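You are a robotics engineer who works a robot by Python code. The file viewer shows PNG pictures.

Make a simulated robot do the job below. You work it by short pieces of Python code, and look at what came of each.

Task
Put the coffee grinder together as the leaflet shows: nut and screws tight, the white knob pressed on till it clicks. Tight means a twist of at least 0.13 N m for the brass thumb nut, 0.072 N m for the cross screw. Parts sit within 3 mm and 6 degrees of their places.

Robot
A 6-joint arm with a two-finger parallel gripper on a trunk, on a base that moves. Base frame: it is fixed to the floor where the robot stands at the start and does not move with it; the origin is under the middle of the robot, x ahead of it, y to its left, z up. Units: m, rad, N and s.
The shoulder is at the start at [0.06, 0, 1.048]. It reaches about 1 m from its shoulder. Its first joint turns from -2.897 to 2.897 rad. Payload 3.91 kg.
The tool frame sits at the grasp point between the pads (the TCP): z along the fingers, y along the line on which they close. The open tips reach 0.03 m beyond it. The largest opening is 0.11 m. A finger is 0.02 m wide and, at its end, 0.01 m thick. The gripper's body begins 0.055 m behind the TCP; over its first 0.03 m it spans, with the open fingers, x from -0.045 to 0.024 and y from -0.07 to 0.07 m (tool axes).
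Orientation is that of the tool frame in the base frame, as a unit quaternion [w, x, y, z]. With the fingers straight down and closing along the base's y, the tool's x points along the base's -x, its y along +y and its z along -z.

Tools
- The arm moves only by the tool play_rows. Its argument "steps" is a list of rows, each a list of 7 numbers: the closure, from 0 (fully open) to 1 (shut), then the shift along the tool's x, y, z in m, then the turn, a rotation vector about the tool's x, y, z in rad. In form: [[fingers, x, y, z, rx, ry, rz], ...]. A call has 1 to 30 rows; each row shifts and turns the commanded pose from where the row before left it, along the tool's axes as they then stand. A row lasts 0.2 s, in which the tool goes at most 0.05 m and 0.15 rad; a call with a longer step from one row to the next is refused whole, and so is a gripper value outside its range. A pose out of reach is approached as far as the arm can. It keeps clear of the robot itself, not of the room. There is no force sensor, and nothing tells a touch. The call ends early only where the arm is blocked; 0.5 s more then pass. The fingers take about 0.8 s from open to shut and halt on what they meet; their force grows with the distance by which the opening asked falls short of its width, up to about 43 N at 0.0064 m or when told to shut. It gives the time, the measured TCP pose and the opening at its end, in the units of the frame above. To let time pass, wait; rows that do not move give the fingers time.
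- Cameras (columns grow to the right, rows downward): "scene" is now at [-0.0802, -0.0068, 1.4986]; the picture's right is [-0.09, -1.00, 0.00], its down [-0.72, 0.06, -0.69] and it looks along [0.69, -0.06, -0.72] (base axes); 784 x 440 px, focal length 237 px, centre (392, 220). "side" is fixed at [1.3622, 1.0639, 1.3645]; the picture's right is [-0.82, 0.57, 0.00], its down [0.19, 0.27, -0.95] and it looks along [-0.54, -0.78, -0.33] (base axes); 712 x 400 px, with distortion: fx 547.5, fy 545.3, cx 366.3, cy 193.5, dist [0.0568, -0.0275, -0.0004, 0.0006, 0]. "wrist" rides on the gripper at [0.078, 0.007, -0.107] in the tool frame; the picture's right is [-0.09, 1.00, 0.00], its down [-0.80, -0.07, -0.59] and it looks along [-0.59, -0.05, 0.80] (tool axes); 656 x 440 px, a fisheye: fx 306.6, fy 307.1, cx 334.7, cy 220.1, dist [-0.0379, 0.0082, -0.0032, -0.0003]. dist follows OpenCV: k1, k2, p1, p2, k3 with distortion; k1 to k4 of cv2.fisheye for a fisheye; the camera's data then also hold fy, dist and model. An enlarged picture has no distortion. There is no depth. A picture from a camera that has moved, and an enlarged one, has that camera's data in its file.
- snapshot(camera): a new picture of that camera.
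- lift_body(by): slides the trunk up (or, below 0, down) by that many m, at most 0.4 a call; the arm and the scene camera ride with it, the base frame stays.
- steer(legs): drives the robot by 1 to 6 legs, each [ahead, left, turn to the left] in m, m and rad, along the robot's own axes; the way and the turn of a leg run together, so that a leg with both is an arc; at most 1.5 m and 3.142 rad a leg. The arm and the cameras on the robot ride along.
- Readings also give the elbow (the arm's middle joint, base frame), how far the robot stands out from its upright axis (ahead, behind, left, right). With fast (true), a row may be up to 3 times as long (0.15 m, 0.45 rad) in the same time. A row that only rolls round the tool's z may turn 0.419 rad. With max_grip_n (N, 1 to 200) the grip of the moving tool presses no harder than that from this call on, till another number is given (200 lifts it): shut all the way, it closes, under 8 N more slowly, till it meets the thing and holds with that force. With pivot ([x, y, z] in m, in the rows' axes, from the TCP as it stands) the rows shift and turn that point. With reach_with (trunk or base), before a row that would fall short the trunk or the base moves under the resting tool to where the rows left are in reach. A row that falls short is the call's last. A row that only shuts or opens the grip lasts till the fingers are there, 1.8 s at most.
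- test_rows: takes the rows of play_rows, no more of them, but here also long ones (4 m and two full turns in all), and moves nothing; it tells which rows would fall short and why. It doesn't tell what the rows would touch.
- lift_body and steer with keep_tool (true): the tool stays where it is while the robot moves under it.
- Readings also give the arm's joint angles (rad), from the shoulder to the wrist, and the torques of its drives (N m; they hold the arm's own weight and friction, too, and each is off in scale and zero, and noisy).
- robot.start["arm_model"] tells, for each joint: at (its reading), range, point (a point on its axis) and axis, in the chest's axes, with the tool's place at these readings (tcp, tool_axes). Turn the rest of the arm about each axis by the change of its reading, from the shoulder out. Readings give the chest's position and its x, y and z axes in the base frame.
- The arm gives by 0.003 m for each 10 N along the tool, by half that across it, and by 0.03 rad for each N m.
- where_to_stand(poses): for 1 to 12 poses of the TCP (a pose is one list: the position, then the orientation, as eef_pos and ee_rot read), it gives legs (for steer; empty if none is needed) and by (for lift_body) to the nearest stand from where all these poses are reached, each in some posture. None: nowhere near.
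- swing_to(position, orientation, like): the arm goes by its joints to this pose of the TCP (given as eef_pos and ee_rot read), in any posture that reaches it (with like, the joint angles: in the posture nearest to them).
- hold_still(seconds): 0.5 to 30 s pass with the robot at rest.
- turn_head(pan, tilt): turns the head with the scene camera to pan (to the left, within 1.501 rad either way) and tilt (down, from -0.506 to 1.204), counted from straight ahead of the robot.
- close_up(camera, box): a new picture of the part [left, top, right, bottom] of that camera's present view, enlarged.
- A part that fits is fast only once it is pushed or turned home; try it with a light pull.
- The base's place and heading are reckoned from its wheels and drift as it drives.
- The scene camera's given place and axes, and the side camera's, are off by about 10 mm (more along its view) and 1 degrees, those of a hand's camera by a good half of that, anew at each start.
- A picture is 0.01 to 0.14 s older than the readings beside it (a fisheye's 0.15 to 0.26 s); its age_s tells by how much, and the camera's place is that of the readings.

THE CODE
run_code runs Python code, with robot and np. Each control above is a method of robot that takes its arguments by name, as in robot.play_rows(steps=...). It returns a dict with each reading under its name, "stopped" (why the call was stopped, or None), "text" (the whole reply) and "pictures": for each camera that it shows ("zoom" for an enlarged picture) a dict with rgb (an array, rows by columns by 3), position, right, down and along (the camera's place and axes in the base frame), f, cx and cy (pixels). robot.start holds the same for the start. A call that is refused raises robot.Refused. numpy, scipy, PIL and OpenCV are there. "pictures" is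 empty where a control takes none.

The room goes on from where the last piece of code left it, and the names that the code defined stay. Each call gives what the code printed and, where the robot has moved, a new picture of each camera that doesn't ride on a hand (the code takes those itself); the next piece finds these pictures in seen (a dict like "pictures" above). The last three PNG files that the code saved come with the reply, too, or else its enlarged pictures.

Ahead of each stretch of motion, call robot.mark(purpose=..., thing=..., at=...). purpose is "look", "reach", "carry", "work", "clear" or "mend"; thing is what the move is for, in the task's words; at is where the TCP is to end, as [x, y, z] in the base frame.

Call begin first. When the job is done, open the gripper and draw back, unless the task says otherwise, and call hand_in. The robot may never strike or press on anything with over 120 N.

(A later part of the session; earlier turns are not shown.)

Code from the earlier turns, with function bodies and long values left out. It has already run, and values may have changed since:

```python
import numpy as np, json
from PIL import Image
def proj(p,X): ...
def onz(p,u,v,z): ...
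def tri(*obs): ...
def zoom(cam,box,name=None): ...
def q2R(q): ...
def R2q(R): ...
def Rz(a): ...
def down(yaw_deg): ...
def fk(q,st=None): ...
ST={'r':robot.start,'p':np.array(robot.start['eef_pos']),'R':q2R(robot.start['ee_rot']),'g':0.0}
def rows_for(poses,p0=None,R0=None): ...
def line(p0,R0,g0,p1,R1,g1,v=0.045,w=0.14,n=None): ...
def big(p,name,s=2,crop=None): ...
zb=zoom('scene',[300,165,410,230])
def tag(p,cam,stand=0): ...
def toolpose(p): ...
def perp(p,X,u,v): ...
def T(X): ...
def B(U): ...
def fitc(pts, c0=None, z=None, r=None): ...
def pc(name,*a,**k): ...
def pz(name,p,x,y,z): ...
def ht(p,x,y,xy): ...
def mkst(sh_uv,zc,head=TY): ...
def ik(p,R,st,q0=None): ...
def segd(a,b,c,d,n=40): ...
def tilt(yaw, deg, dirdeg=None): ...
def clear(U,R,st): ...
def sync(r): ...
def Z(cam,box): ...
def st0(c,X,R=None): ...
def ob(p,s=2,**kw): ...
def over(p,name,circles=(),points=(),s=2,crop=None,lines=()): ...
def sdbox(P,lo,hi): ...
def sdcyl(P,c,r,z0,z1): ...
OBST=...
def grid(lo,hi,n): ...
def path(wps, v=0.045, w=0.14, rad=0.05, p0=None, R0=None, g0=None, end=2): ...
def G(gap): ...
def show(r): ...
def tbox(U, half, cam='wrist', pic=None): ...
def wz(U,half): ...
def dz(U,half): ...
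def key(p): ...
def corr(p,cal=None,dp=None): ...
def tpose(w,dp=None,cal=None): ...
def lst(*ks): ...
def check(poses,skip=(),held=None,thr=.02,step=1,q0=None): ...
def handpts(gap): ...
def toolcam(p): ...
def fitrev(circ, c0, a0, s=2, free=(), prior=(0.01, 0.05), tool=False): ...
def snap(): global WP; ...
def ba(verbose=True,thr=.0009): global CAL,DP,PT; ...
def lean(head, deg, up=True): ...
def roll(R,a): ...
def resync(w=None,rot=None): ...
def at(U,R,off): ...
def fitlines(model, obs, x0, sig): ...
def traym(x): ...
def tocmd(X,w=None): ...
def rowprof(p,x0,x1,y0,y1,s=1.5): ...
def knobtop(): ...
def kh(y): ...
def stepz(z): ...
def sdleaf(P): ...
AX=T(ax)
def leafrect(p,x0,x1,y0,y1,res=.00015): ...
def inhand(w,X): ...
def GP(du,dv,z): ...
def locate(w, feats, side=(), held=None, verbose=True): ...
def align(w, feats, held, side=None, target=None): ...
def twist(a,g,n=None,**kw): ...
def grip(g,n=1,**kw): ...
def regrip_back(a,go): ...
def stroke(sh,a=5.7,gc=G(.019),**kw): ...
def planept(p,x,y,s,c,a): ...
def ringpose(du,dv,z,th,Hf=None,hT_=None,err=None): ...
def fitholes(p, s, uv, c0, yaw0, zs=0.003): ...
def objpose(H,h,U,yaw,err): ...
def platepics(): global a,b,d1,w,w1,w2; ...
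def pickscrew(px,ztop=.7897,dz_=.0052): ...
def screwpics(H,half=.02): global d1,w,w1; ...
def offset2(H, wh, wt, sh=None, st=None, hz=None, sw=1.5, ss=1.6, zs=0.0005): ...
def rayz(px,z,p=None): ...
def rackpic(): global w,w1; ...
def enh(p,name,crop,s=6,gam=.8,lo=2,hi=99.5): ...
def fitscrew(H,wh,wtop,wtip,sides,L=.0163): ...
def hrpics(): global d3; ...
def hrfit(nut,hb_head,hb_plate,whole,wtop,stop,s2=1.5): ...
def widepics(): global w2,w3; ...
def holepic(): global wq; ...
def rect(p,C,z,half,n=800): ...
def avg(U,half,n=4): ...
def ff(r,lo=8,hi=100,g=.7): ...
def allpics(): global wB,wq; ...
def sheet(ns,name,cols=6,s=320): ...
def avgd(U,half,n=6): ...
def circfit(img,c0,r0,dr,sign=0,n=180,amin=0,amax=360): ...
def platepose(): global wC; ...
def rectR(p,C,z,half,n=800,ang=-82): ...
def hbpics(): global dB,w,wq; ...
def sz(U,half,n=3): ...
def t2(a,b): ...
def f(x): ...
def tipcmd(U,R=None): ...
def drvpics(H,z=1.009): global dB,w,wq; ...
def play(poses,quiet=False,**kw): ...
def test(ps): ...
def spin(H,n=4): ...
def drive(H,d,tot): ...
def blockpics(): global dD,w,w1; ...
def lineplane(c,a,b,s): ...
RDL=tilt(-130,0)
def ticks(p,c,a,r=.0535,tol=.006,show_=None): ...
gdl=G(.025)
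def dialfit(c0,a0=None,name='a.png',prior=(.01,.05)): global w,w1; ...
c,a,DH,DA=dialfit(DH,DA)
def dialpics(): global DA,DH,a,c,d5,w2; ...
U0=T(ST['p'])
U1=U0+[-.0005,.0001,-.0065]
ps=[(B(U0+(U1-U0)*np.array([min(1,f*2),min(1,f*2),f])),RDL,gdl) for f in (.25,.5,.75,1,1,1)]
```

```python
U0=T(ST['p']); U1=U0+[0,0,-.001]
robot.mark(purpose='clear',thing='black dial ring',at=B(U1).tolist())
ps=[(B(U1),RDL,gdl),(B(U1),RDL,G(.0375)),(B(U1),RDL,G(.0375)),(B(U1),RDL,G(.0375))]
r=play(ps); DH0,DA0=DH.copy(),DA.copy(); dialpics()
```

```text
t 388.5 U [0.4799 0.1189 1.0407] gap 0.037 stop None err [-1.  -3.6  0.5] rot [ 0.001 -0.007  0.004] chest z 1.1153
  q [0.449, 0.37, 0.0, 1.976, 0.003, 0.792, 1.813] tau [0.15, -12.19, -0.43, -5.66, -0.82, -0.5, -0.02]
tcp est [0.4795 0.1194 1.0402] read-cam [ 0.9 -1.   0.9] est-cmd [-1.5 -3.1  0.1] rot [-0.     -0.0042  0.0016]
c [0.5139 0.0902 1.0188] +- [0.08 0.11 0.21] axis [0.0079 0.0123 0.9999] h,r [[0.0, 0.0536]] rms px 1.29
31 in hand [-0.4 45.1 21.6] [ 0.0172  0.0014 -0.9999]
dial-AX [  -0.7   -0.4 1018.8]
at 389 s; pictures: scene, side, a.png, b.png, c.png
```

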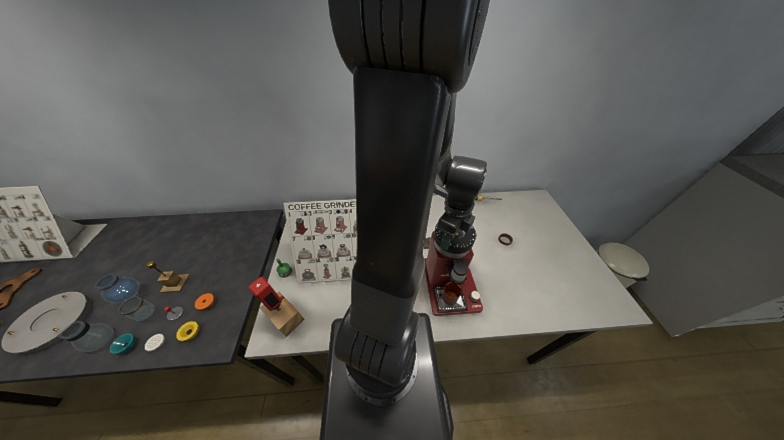

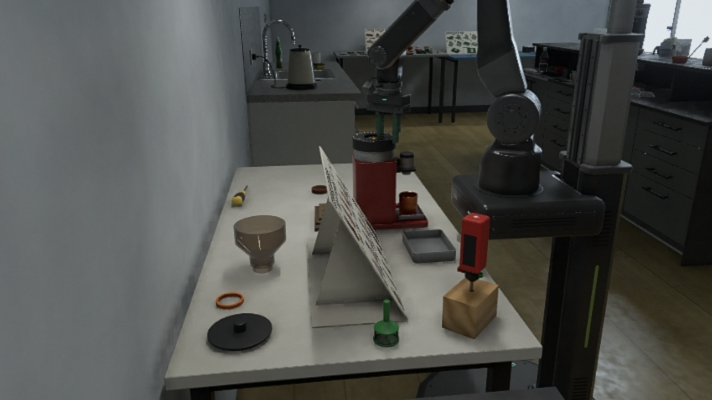

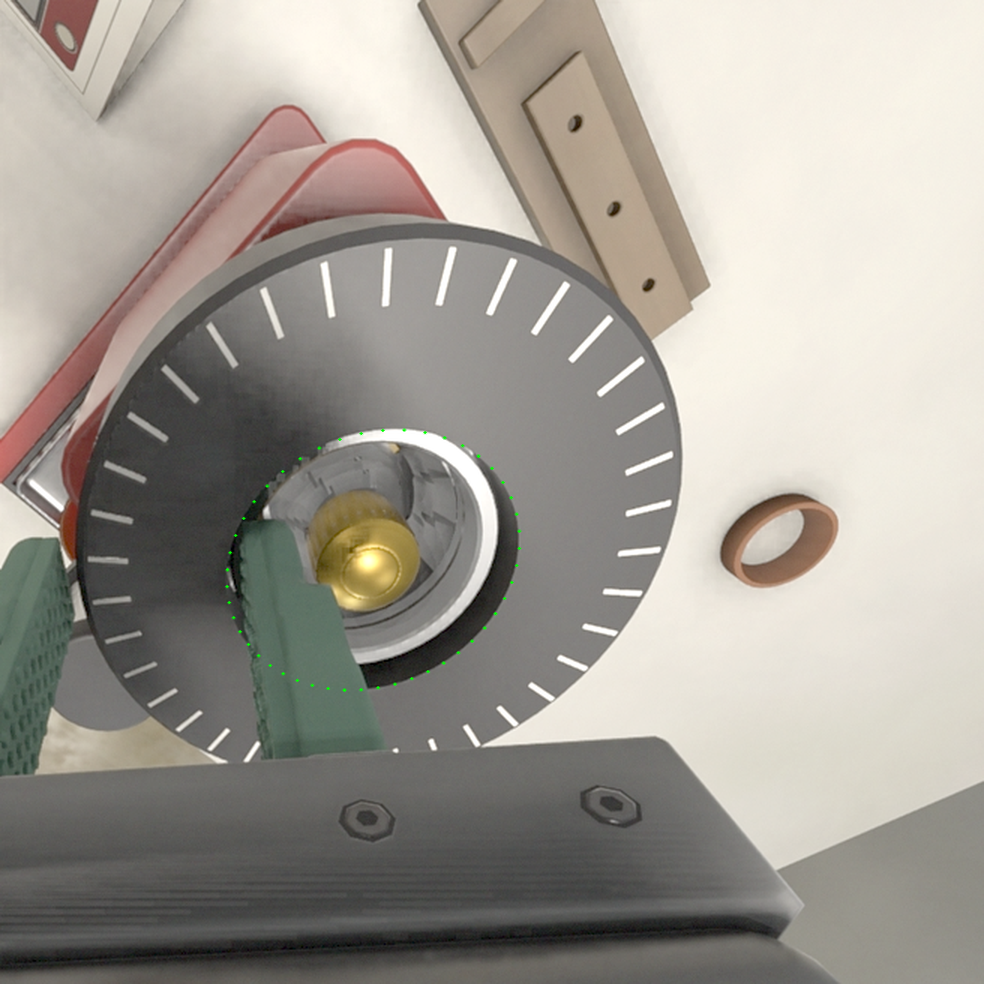

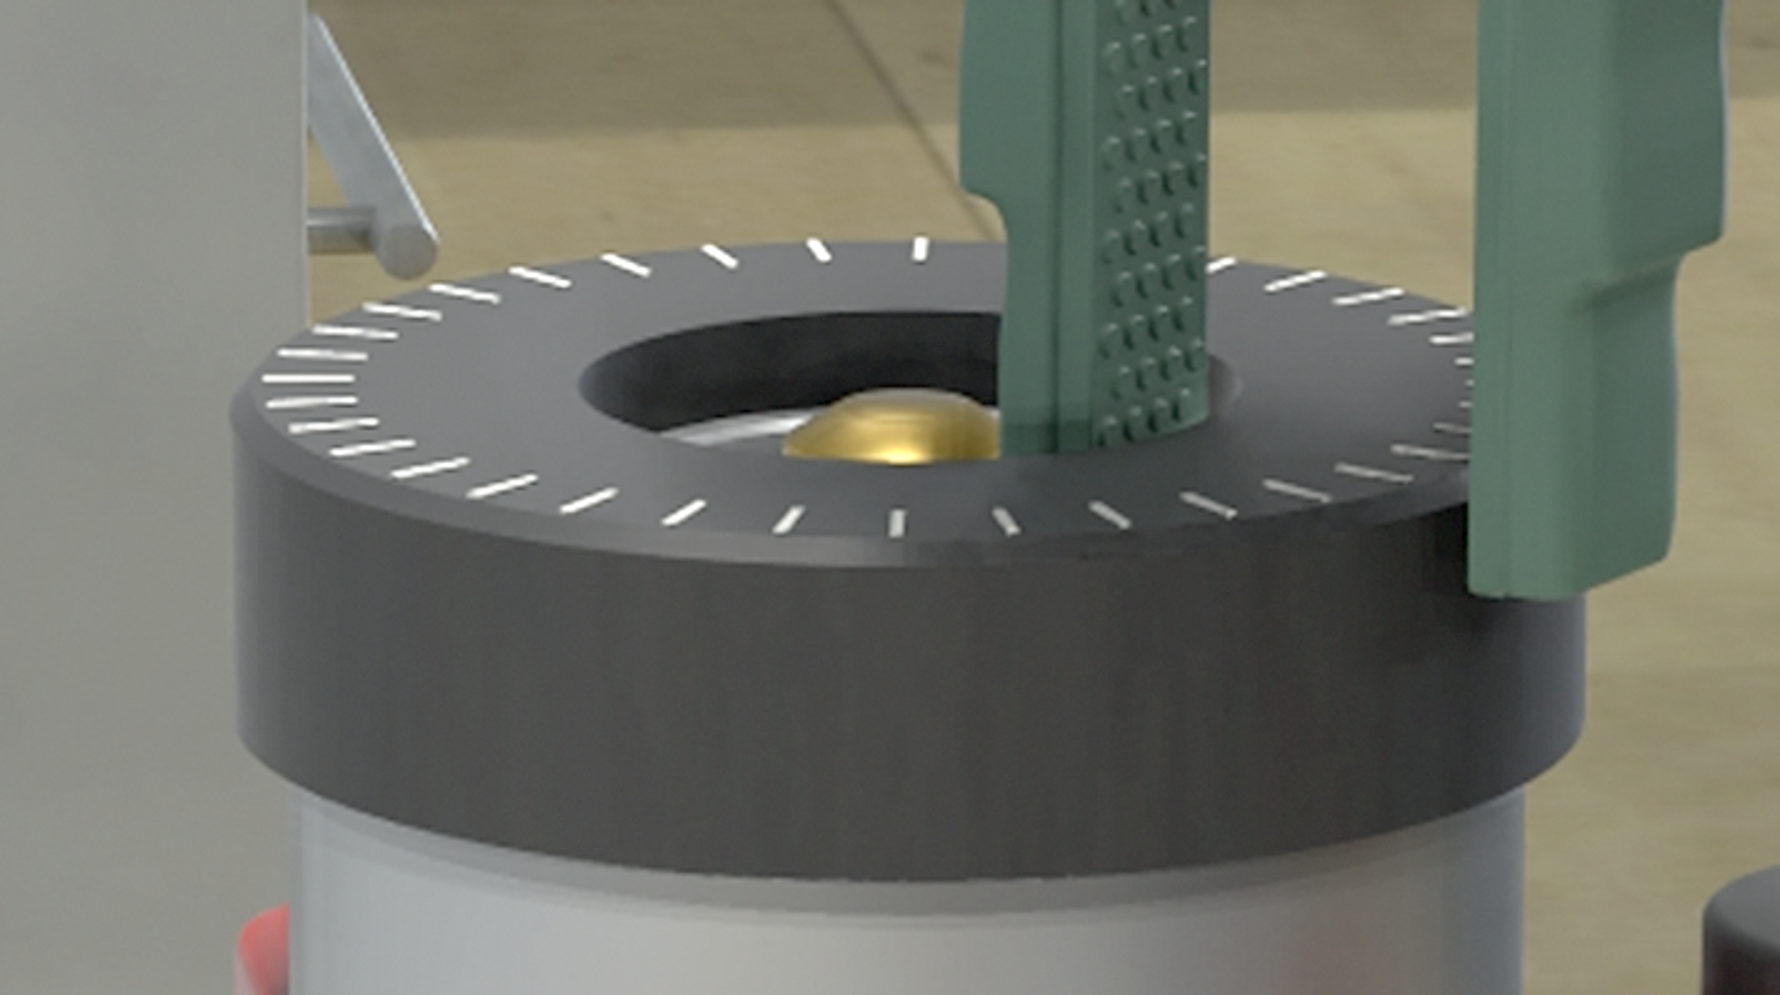

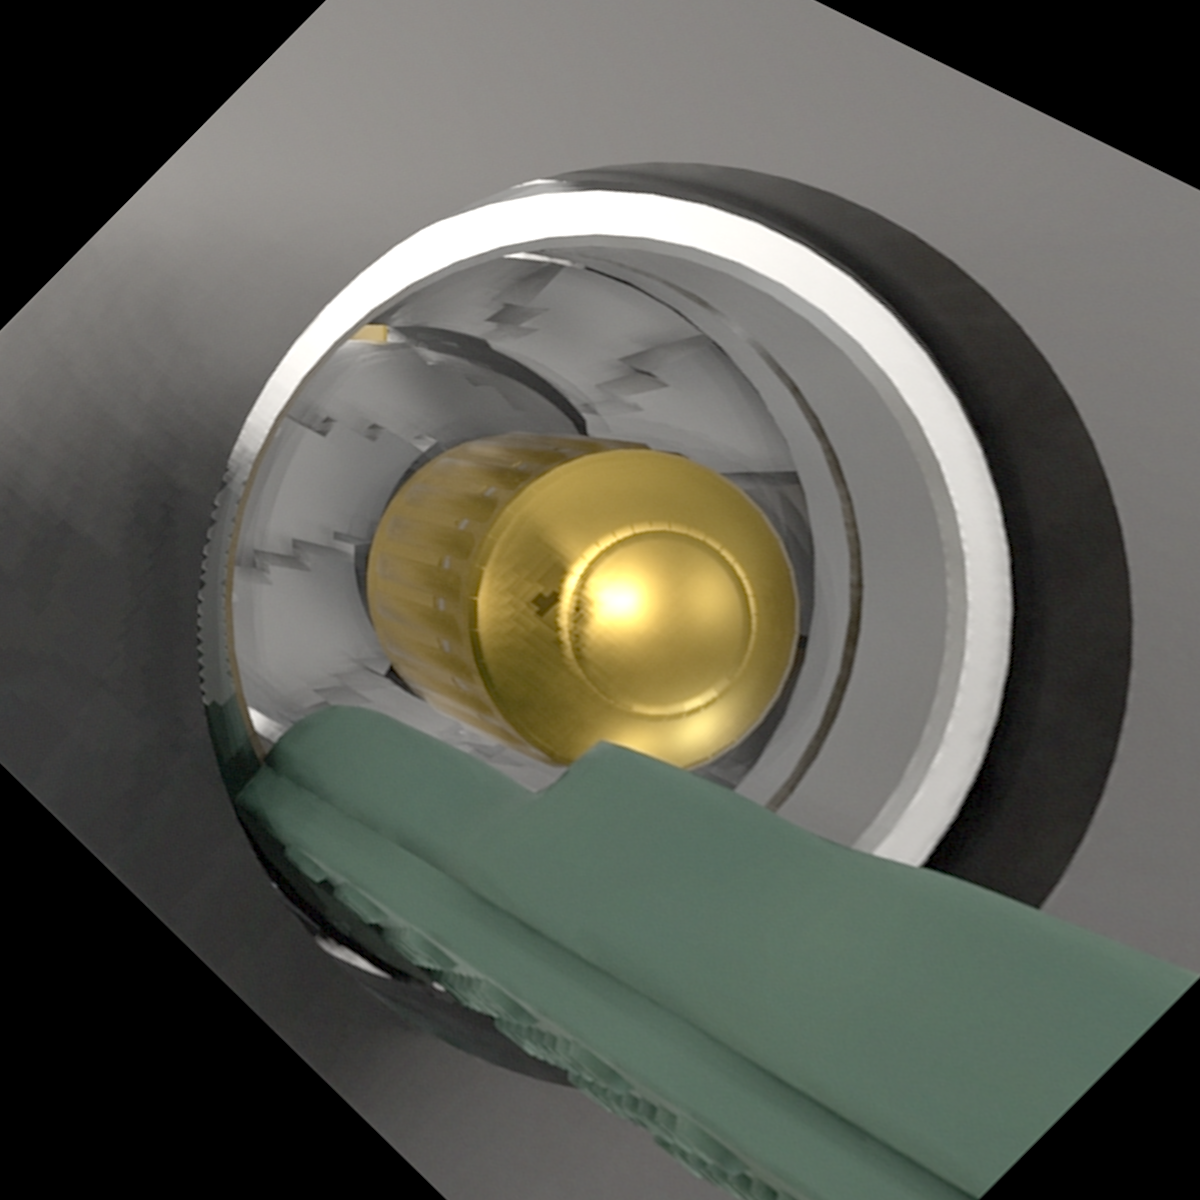

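```python
im=Image.fromarray(leafrect(zb,0,.419,0,.30,res=.0002)); print(im.size); im.save('a.png')
g1=avgd(np.array([.879,.501,.765]),.04,4); Image.fromarray(ff(g1['rgb'],0,200,.8)).resize((1424,800),Image.BICUBIC).save('b.png')
h1=avgd(np.array([.8197,.3554,.82]),.08,4); Image.fromarray(ff(h1['rgb'],0,200,.8)).resize((1780,1000),Image.BICUBIC).save('c.png')
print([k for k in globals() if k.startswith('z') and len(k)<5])
```

```text
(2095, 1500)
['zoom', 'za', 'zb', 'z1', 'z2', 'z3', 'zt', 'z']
at 389 s; pictures: b.png, c.png
```

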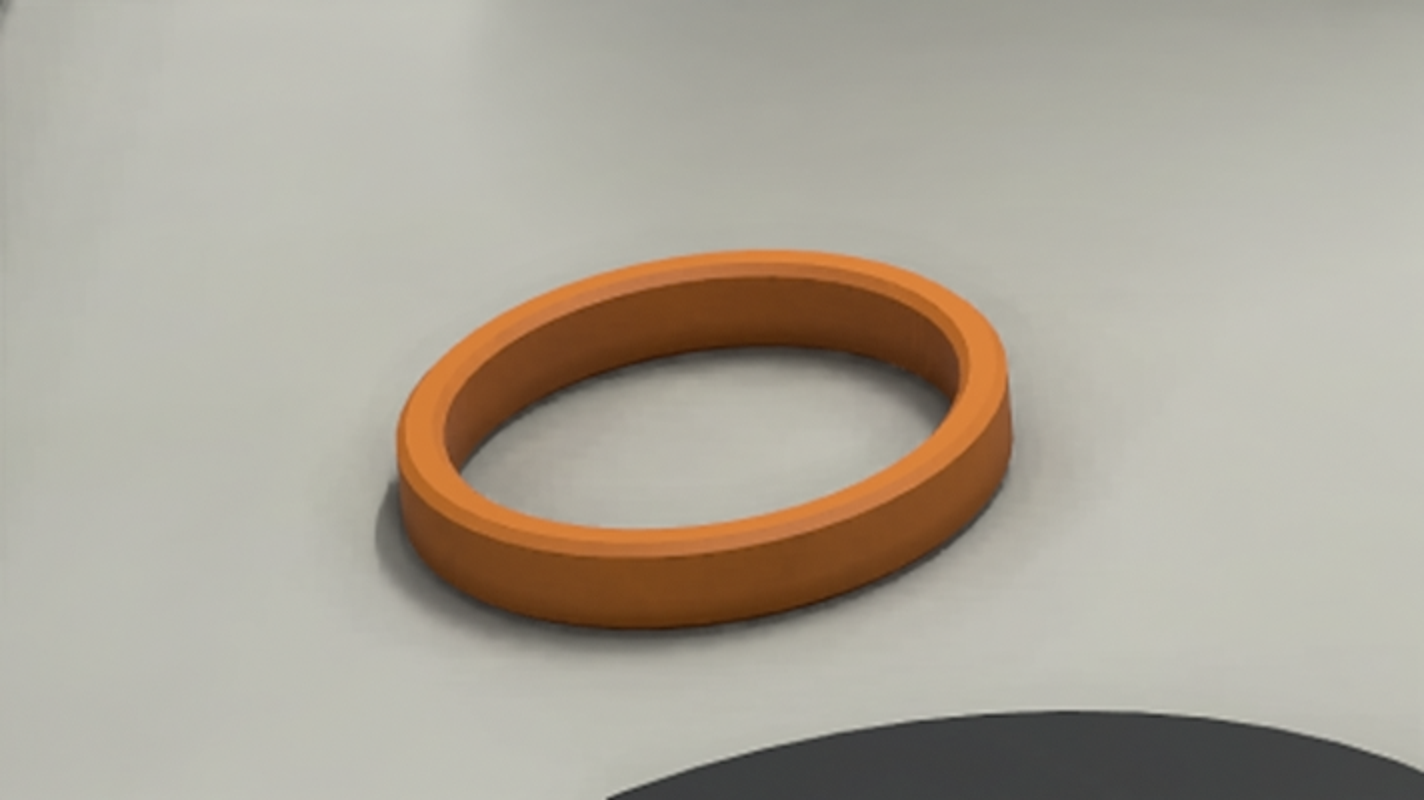

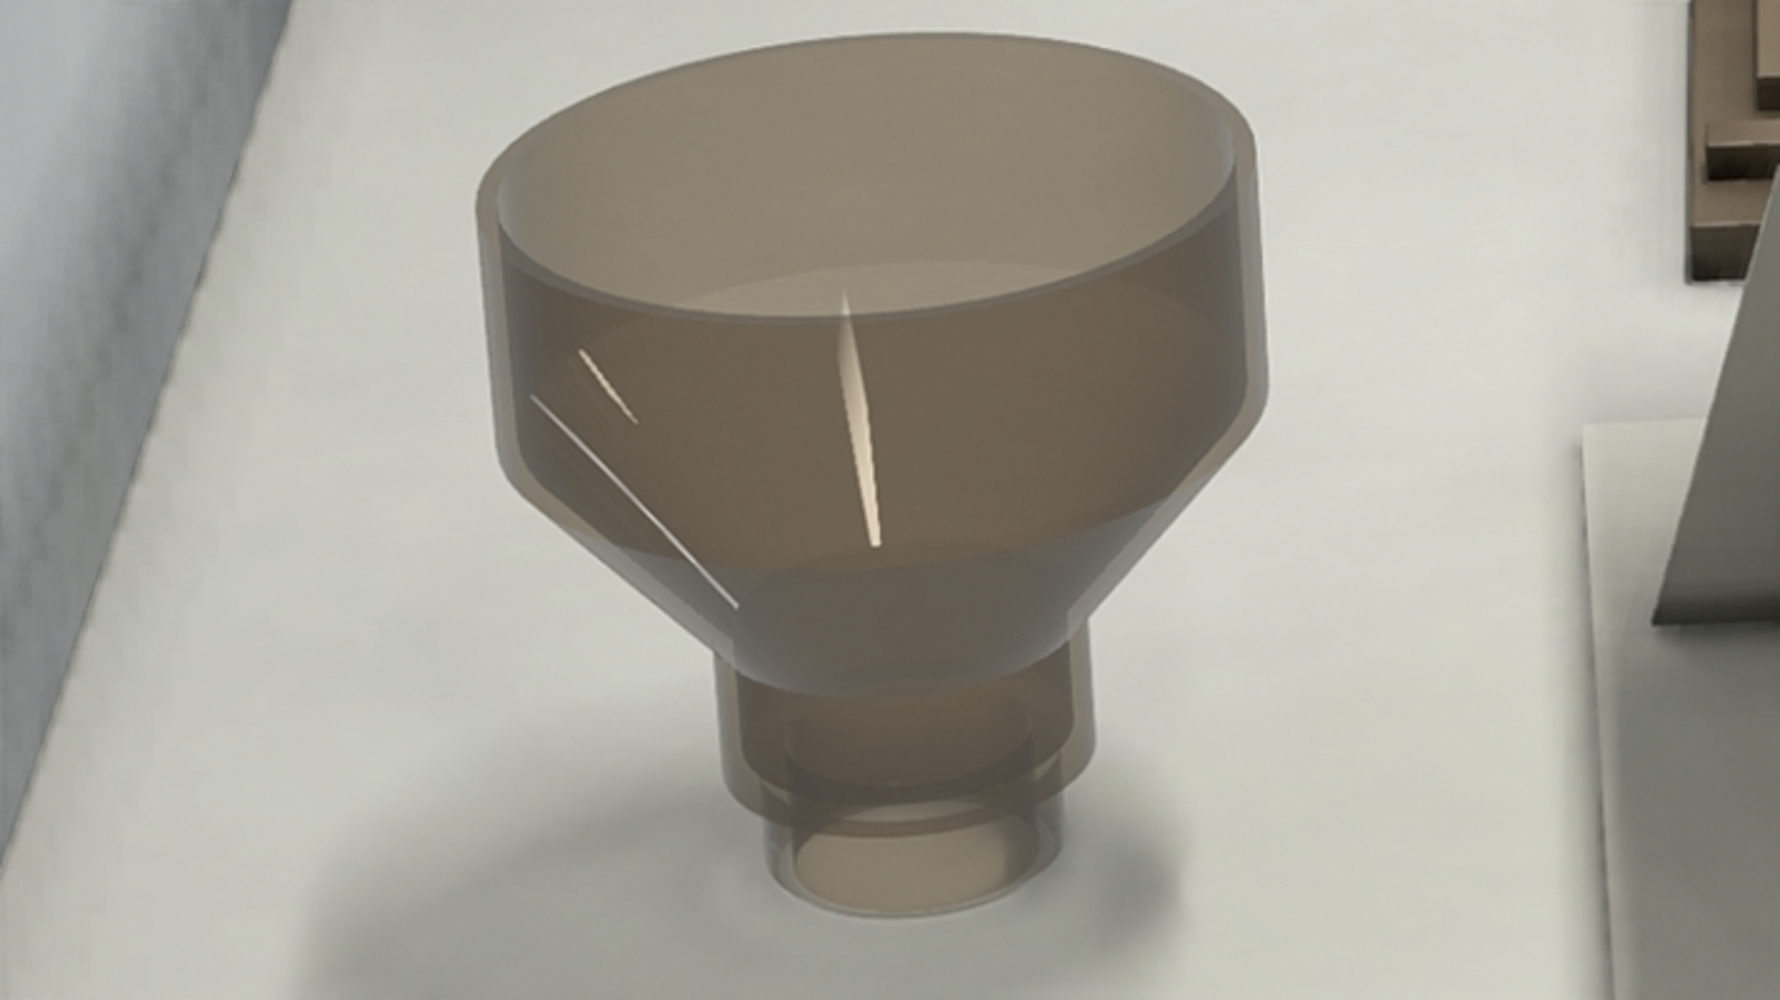

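View a.png

```text
The path a.png is not an absolute path, it should start with `/`. Maybe you meant /a.png?
```

```python
import os; print(os.getcwd())
im=Image.fromarray(leafrect(zb,0,.419,0,.30,res=.0003)); im.save('a.png')
im2=Image.fromarray(leafrect(zb,0,.419,0,.30,res=.00012)); W,H=im2.size; print(W,H)
im2.crop((0,int(H*.66),W//2,H)).save('b.png'); im2.crop((W//2,int(H*.66),W,H)).save('c.png')
```

```text
/workdir/runs/start0
3492 2500
at 389 s; pictures: a.png, b.png, c.png
```

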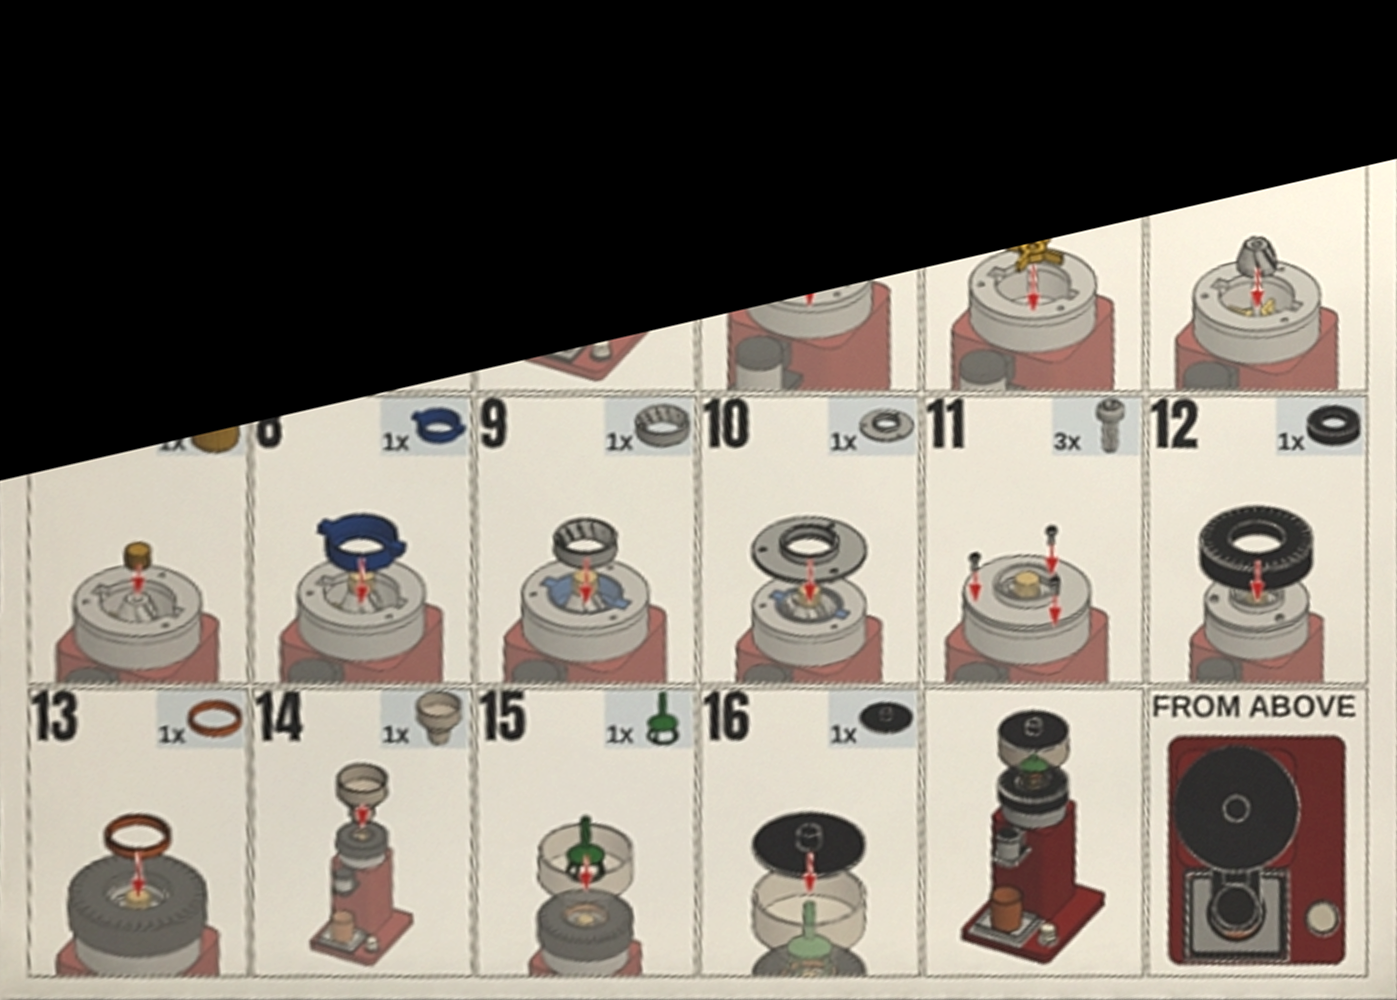

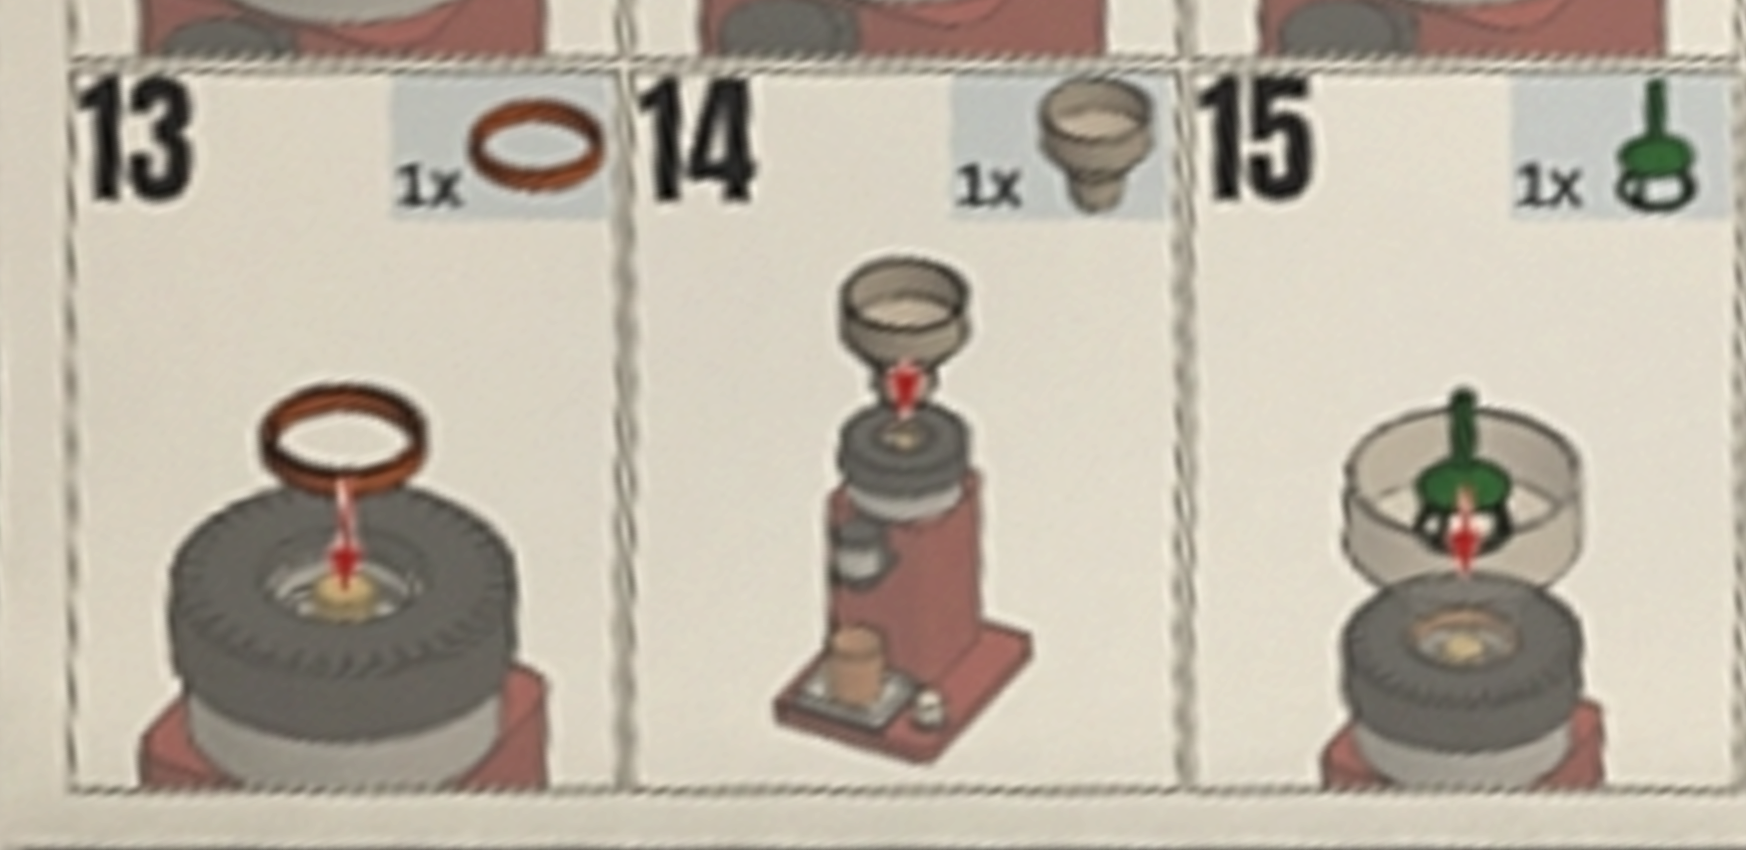

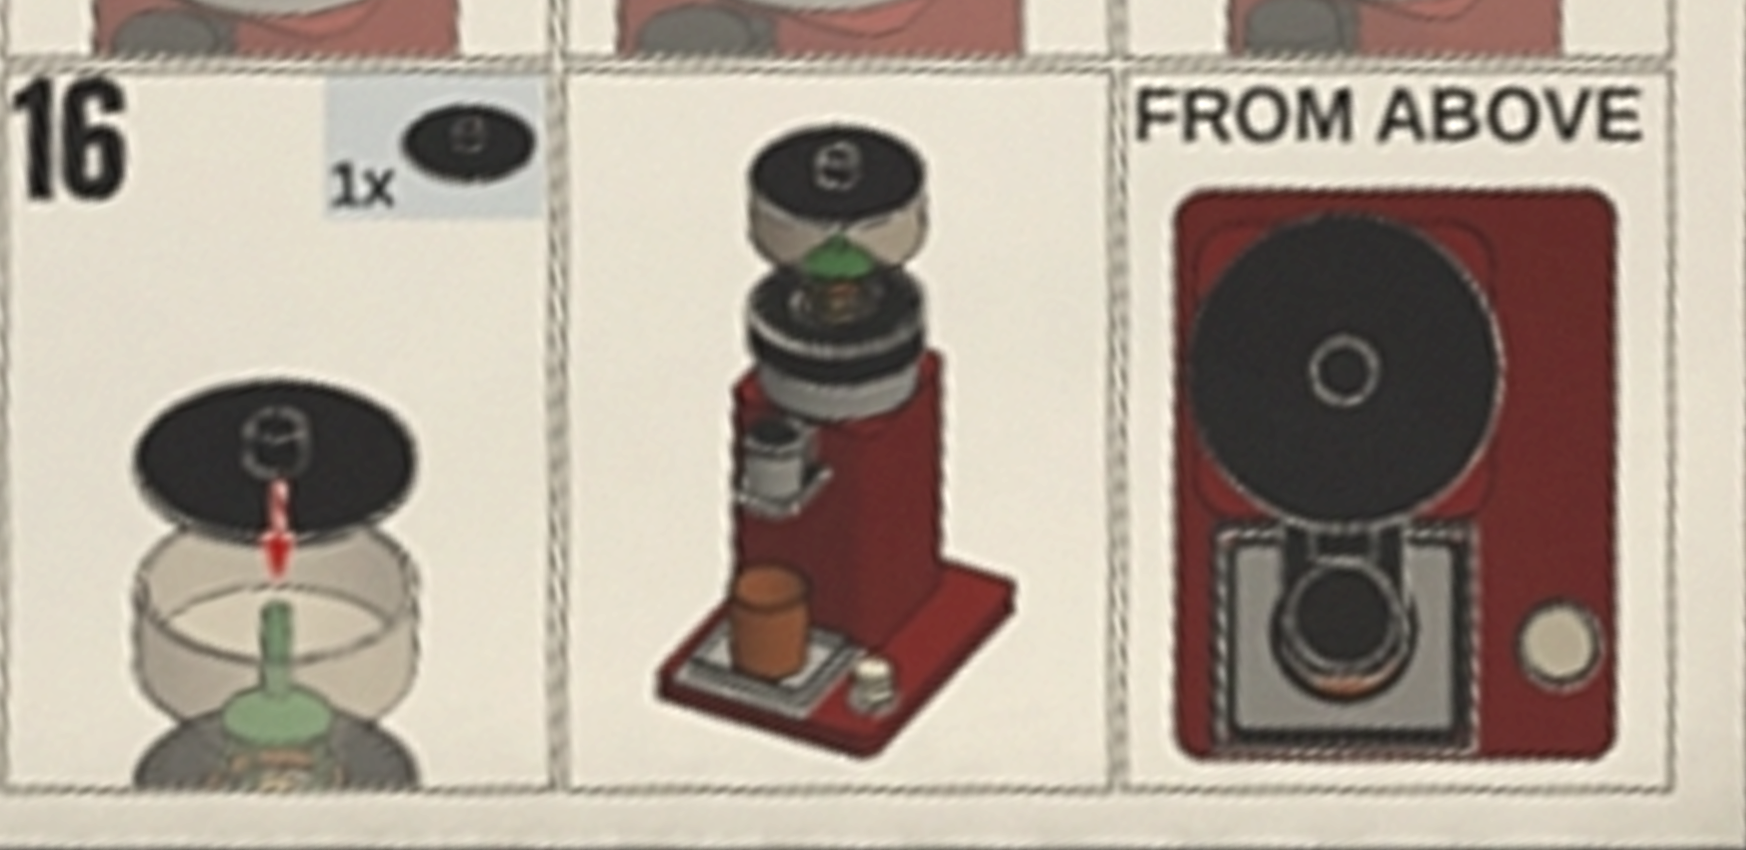

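```python
print(g1['rgb'].shape)
sc=1424/g1['rgb'].shape[1]
circ=[[g1,0,.029,[(408,530),(450,583),(540,617),(640,628),(750,617),(850,588),(950,532),(1003,476)],sc],
      [g1,.007,.029,[(402,463),(422,494),(500,538),(640,557),(800,535),(950,460),(995,412)],sc],
      [g1,0,.0245,[(470,459),(530,408),(600,375),(680,352),(760,345),(840,353),(900,372),(945,398)],sc],
      [g1,.007,.0245,[(447,420),(480,372),(550,323),(650,288),(750,276),(830,281),(900,303),(950,345)],sc],
      [g1,.008,.028,[(480,338),(600,277),(760,250),(880,265),(960,300)],sc]]
cg,ag,hr=fitrev(circ,B([.879,.501,.760]),[0,0,1],free=[(0,'r'),(1,'h'),(1,'r'),(2,'r'),(3,'h'),(3,'r'),(4,'h'),(4,'r')],prior=(np.array([.01,.01,.0002]),.003))
sc=1780/h1['rgb'].shape[1]
circ=[[h1,0,.0225,[(770,865),(800,896),(850,914),(900,917),(960,910),(1020,885),(1058,850)],sc],
      [h1,.017,.029,[(726,785),(760,815),(820,833),(890,837),(960,828),(1030,805),(1085,768)],sc],
      [h1,.117,.059,[(480,190),(520,135),(620,80),(760,43),(900,32),(1050,42),(1170,72),(1240,122),(1210,215),(1100,272),(950,312),(800,324),(650,310),(530,268)],sc],
      [h1,.117,.056,[(503,200),(540,258),(650,302),(800,317),(950,305),(1100,265),(1200,208),(1232,160)],sc],
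      [h1,.075,.056,[(620,548),(700,565),(820,571),(950,562),(1080,532),(1170,497)],sc]]
ch_,ah_,hr=fitrev(circ,B([.8197,.3554,.760]),[0,0,1],free=[(0,'r'),(1,'h'),(1,'r'),(2,'r'),(2,'h'),(3,'h'),(3,'r'),(4,'h')],prior=(np.array([.01,.01,.0002]),.003))
s1=avgd(np.array([.5693,.6824,.80]),.05,4); Image.fromarray(ff(s1['rgb'],0,200,.6)).resize((1780,1000),Image.BICUBIC).save('a.png')
l1=avgd(np.array([.8454,.6299,.77]),.06,4); Image.fromarray(ff(l1['rgb'],0,200,.5)).resize((1780,1000),Image.BICUBIC).save('b.png')
```

```text
(398, 712, 3)
c [0.8801 0.504  0.76  ] +- [0.11 0.24 0.  ] axis [0.002  0.0016 1.    ] h,r [[0.0, 0.0288], [0.0075, 0.0287], [0.0, 0.0241], [0.0077, 0.0242], [0.0086, 0.0274]] rms px 0.74
c [0.8201 0.3565 0.76  ] +- [0.34 0.67 0.2 ] axis [-0.0025  0.0028  1.    ] h,r [[0.0, 0.0228], [0.0172, 0.0293], [0.1179, 0.0591], [0.1174, 0.0558], [0.0751, 0.056]] rms px 0.71
at 389 s; pictures: a.png, b.png
```

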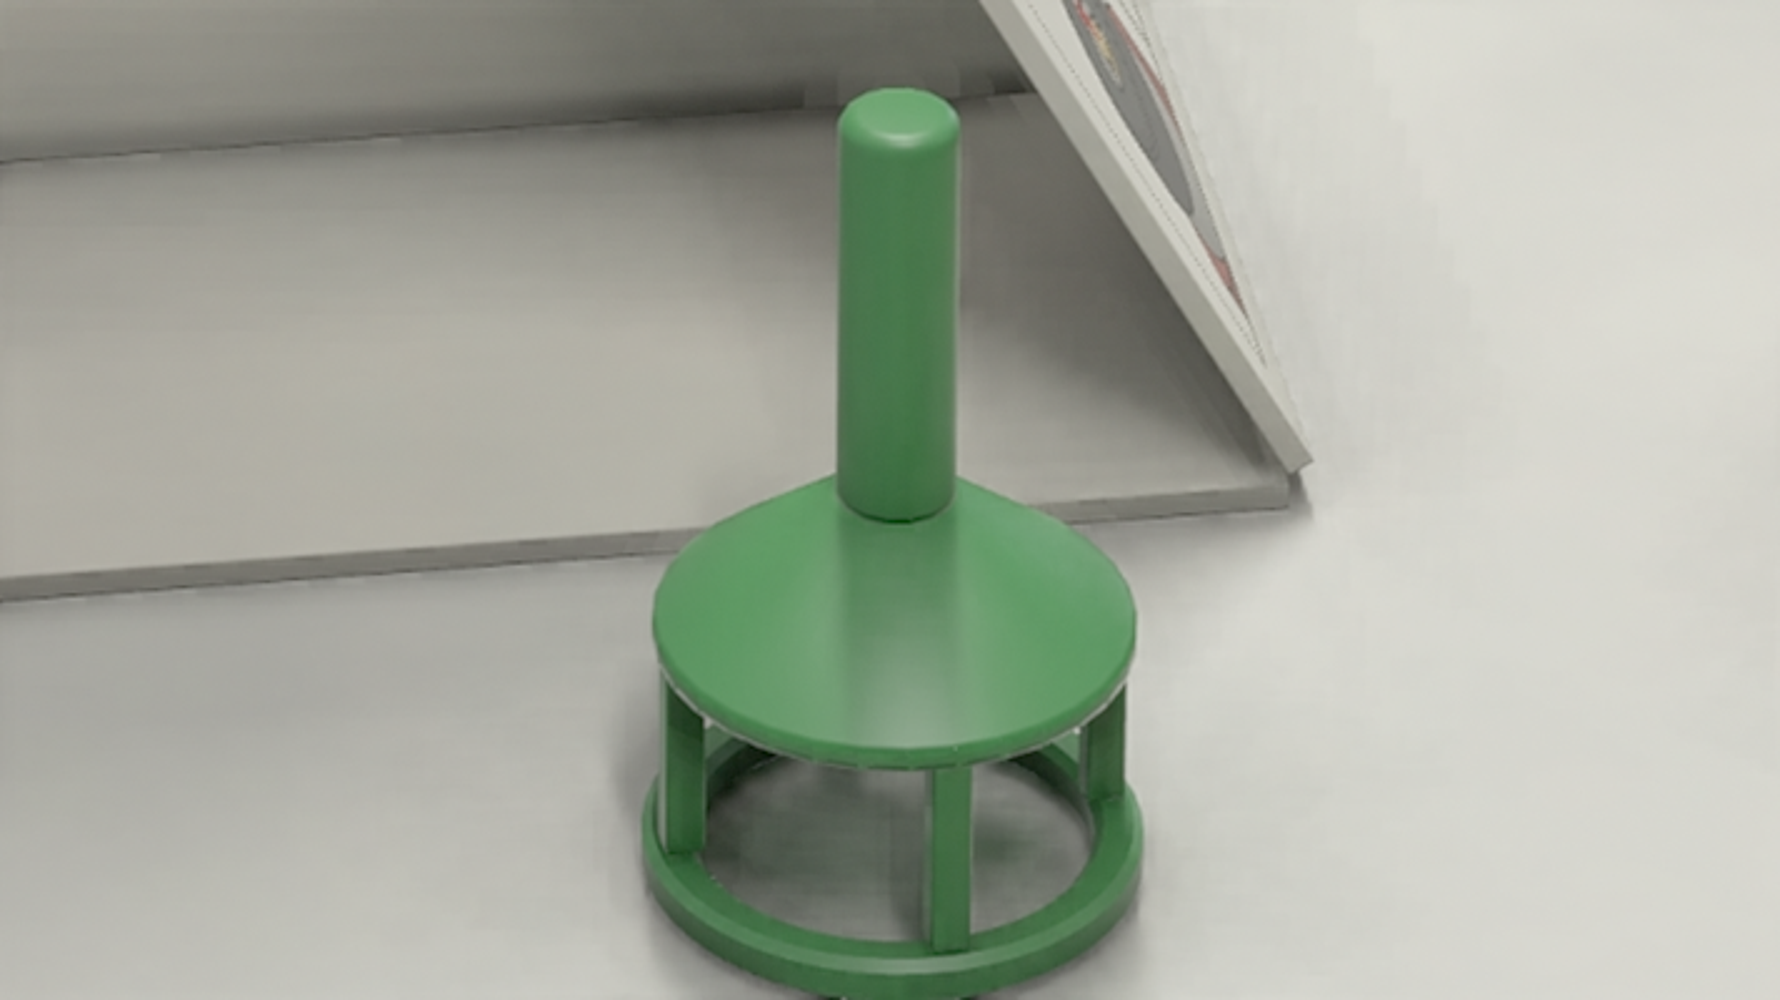

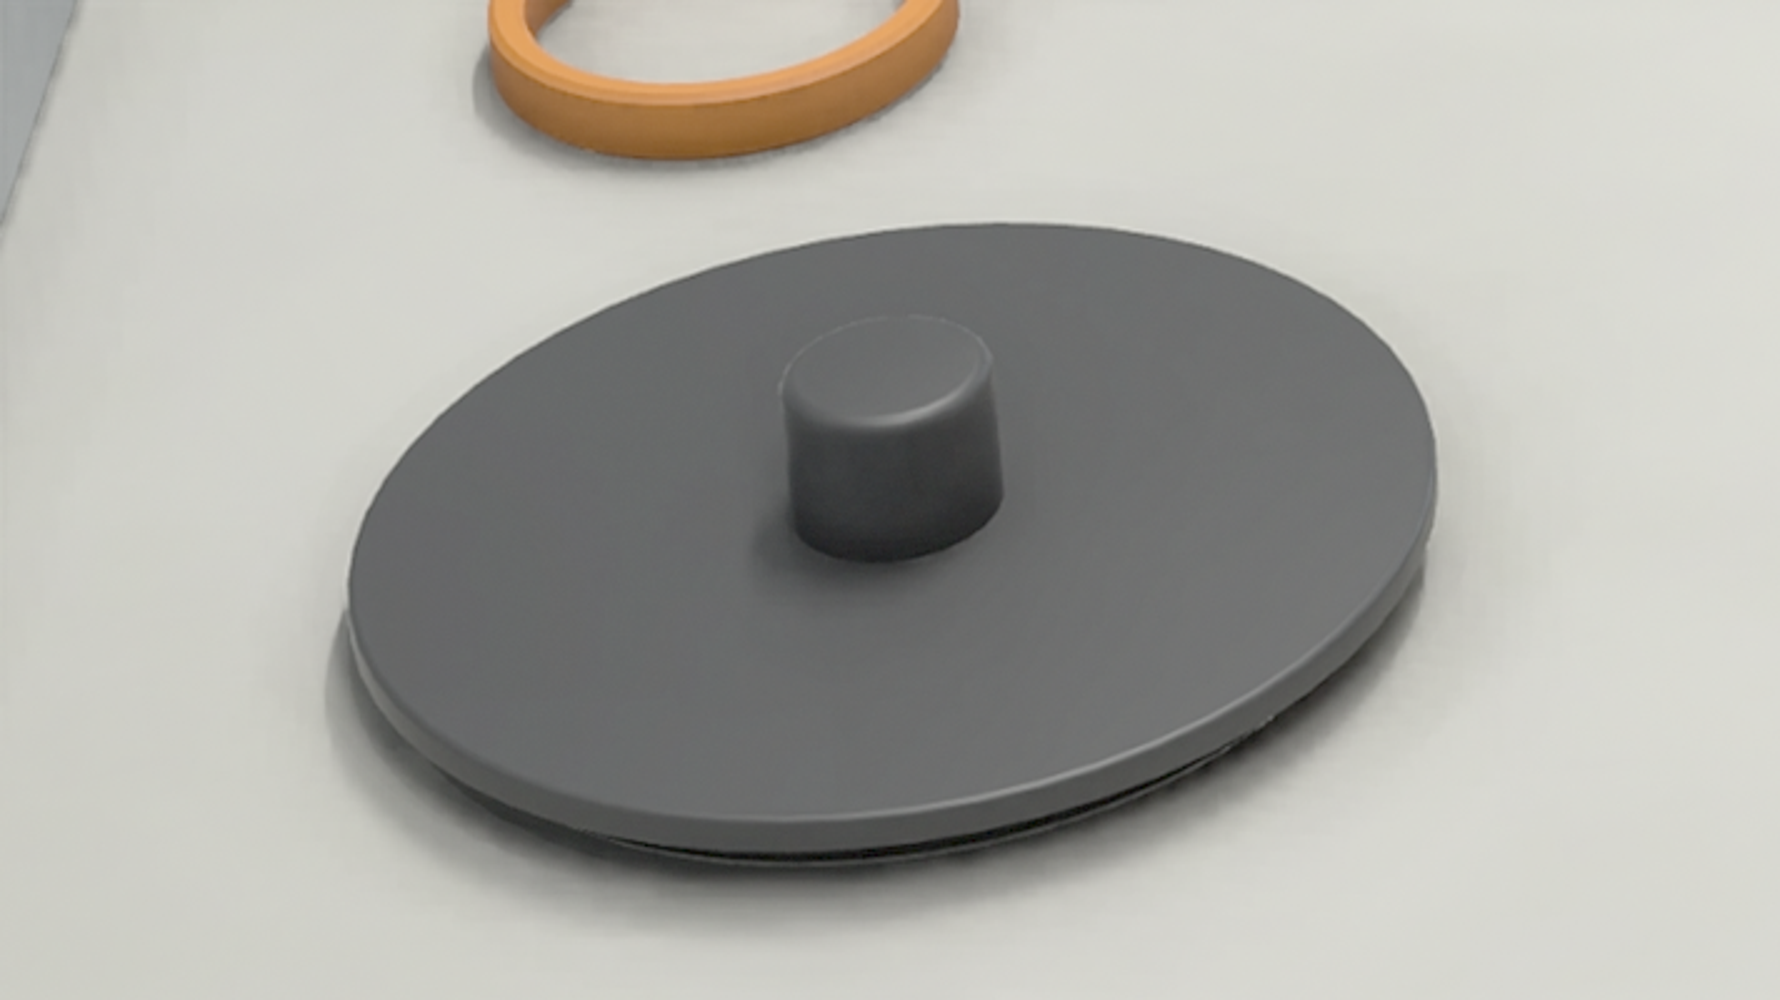

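```python
print(OBST.keys())
GK=np.array([.880,.5035,.760]); U0=T(ST['p'])
for yaw in (-90,-70,-45,0):
    RG=tilt(yaw,0)
    ps=path([(U0+[0,0,.035],RDL,G(.0375)),(np.array([.56,.19,1.125]),tilt(-122,0),G(.072)),(np.array([.74,.37,1.125]),tilt((yaw-110)/2,0),G(.072)),(np.array([.875,.5,.98]),RG,G(.072)),(GK+[0,0,.09],RG,G(.072)),(GK+[0,0,.035],RG,G(.072))],v=.048,w=.14,rad=.04)
    print(yaw); check(ps,skip=('dial','nut','collar','plate','table'),thr=.035)
```

```text
dict_keys(['leaflet', 'stand', 'wall', 'table', 'column', 'head', 'shaft', 'bracket', 'block', 'gbase', 'driver', 'wood', 'hopper', 'stopper', 'dial', 'scrap', 'shelf', 'armbase', 'spout', 'stem', 'knob', 'tray', 'brown', 'rack', 'cup', 'lid', 'nut', 'collar', 'plate'])
-90
n 19 close: {('finger', 'shaft'): (0.03, 0), ('body', 'wall'): (0.034, 16)} 
 qmin [-0.36  0.28  0.    0.73 -0.    0.88  1.85] qmax [ 0.42  1.4   0.    1.95 -0.    1.22  1.99] maxstep 0.11
-70
n 19 close: {('finger', 'shaft'): (0.03, 0), ('body', 'wall'): (0.03, 16)} 
 qmin [-0.36  0.28  0.    0.73 -0.    0.88  1.58] qmax [ 0.42  1.4   0.    1.95 -0.    1.22  1.95] maxstep 0.11
-45
n 20 close: {('finger', 'shaft'): (0.029, 0), ('body', 'hopper'): (0.027, 19)} 
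 qmin [-0.36  0.28  0.    0.74 -0.    0.88  1.14] qmax [ 0.43  1.4   0.    1.95 -0.    1.22  1.93] maxstep 0.11
0
n 24 close: {('finger', 'shaft'): (0.03, 0), ('body', 'hopper'): (0.027, 23), ('finger', 'lid'): (0.023, 23)} 
 qmin [-0.36  0.28  0.    0.74 -0.    0.88  0.36] qmax [ 0.42  1.4   0.    1.95 -0.    1.22  1.93] maxstep 0.12
at 389 s; pictures: none, as the robot has not moved
```

```python
RG=tilt(-90,0); U0=T(ST['p'])
robot.mark(purpose='clear',thing='black dial ring',at=B(U0+[0,0,.02]).tolist())
pre=[(B(U0+[0,0,.006]),RDL,G(.0375)),(B(U0+[0,0,.02]),RDL,G(.0375))]
ps=path([(U0+[0,0,.05],RDL,G(.0375)),(np.array([.56,.19,1.125]),tilt(-122,0),G(.072)),(np.array([.74,.37,1.125]),tilt(-100,0),G(.072)),(np.array([.877,.5035,.98]),RG,G(.072)),(GK+[0.001,0.002,.075],RG,G(.072))],v=.048,w=.14,rad=.04,p0=B(U0+[0,0,.02]),end=3)
ps=pre+ps+[ps[-1]]*2
test(ps)
robot.mark(purpose='reach',thing='orange gasket ring',at=B(GK+[0,0,.034]).tolist())
r=play(ps)
w=snap(); w1=wz(GK+[0,0,.005],.05); over(w1,'a.png',circles=[(B(GK+[0,0,.0075]),.0287),(B(GK),.0241)],s=1.5)
d5=avgd(AX+[0,0,.012],.045,3); Image.fromarray(ff(d5['rgb'],0,160,.6)).resize((1780,995),Image.BICUBIC).save('b.png')
g2=avgd(GK+[0,0,.025],.05,3); Image.fromarray(ff(g2['rgb'],0,200,.8)).resize((1424,796),Image.BICUBIC).save('c.png')
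```

```text
every row is in reach
t 394.0 U [0.8815 0.5031 0.8346] gap 0.0715 stop None err [ 0.5 -2.4 -0.4] rot [ 0.001 -0.003 -0.004] chest z 1.1142
  q [-0.356, 1.326, 0.0, 0.777, -0.002, 1.031, 1.93] tau [-0.5, -42.07, -0.23, -8.1, -0.95, -0.12, 0.04]
tcp est [0.882  0.5023 0.834 ] read-cam [-0.9  1.5  1.3] est-cmd [ 1.  -3.2 -1. ] rot [ 0.0017 -0.0043 -0.0044]
at 394 s; pictures: scene, side, a.png, b.png, c.png
```

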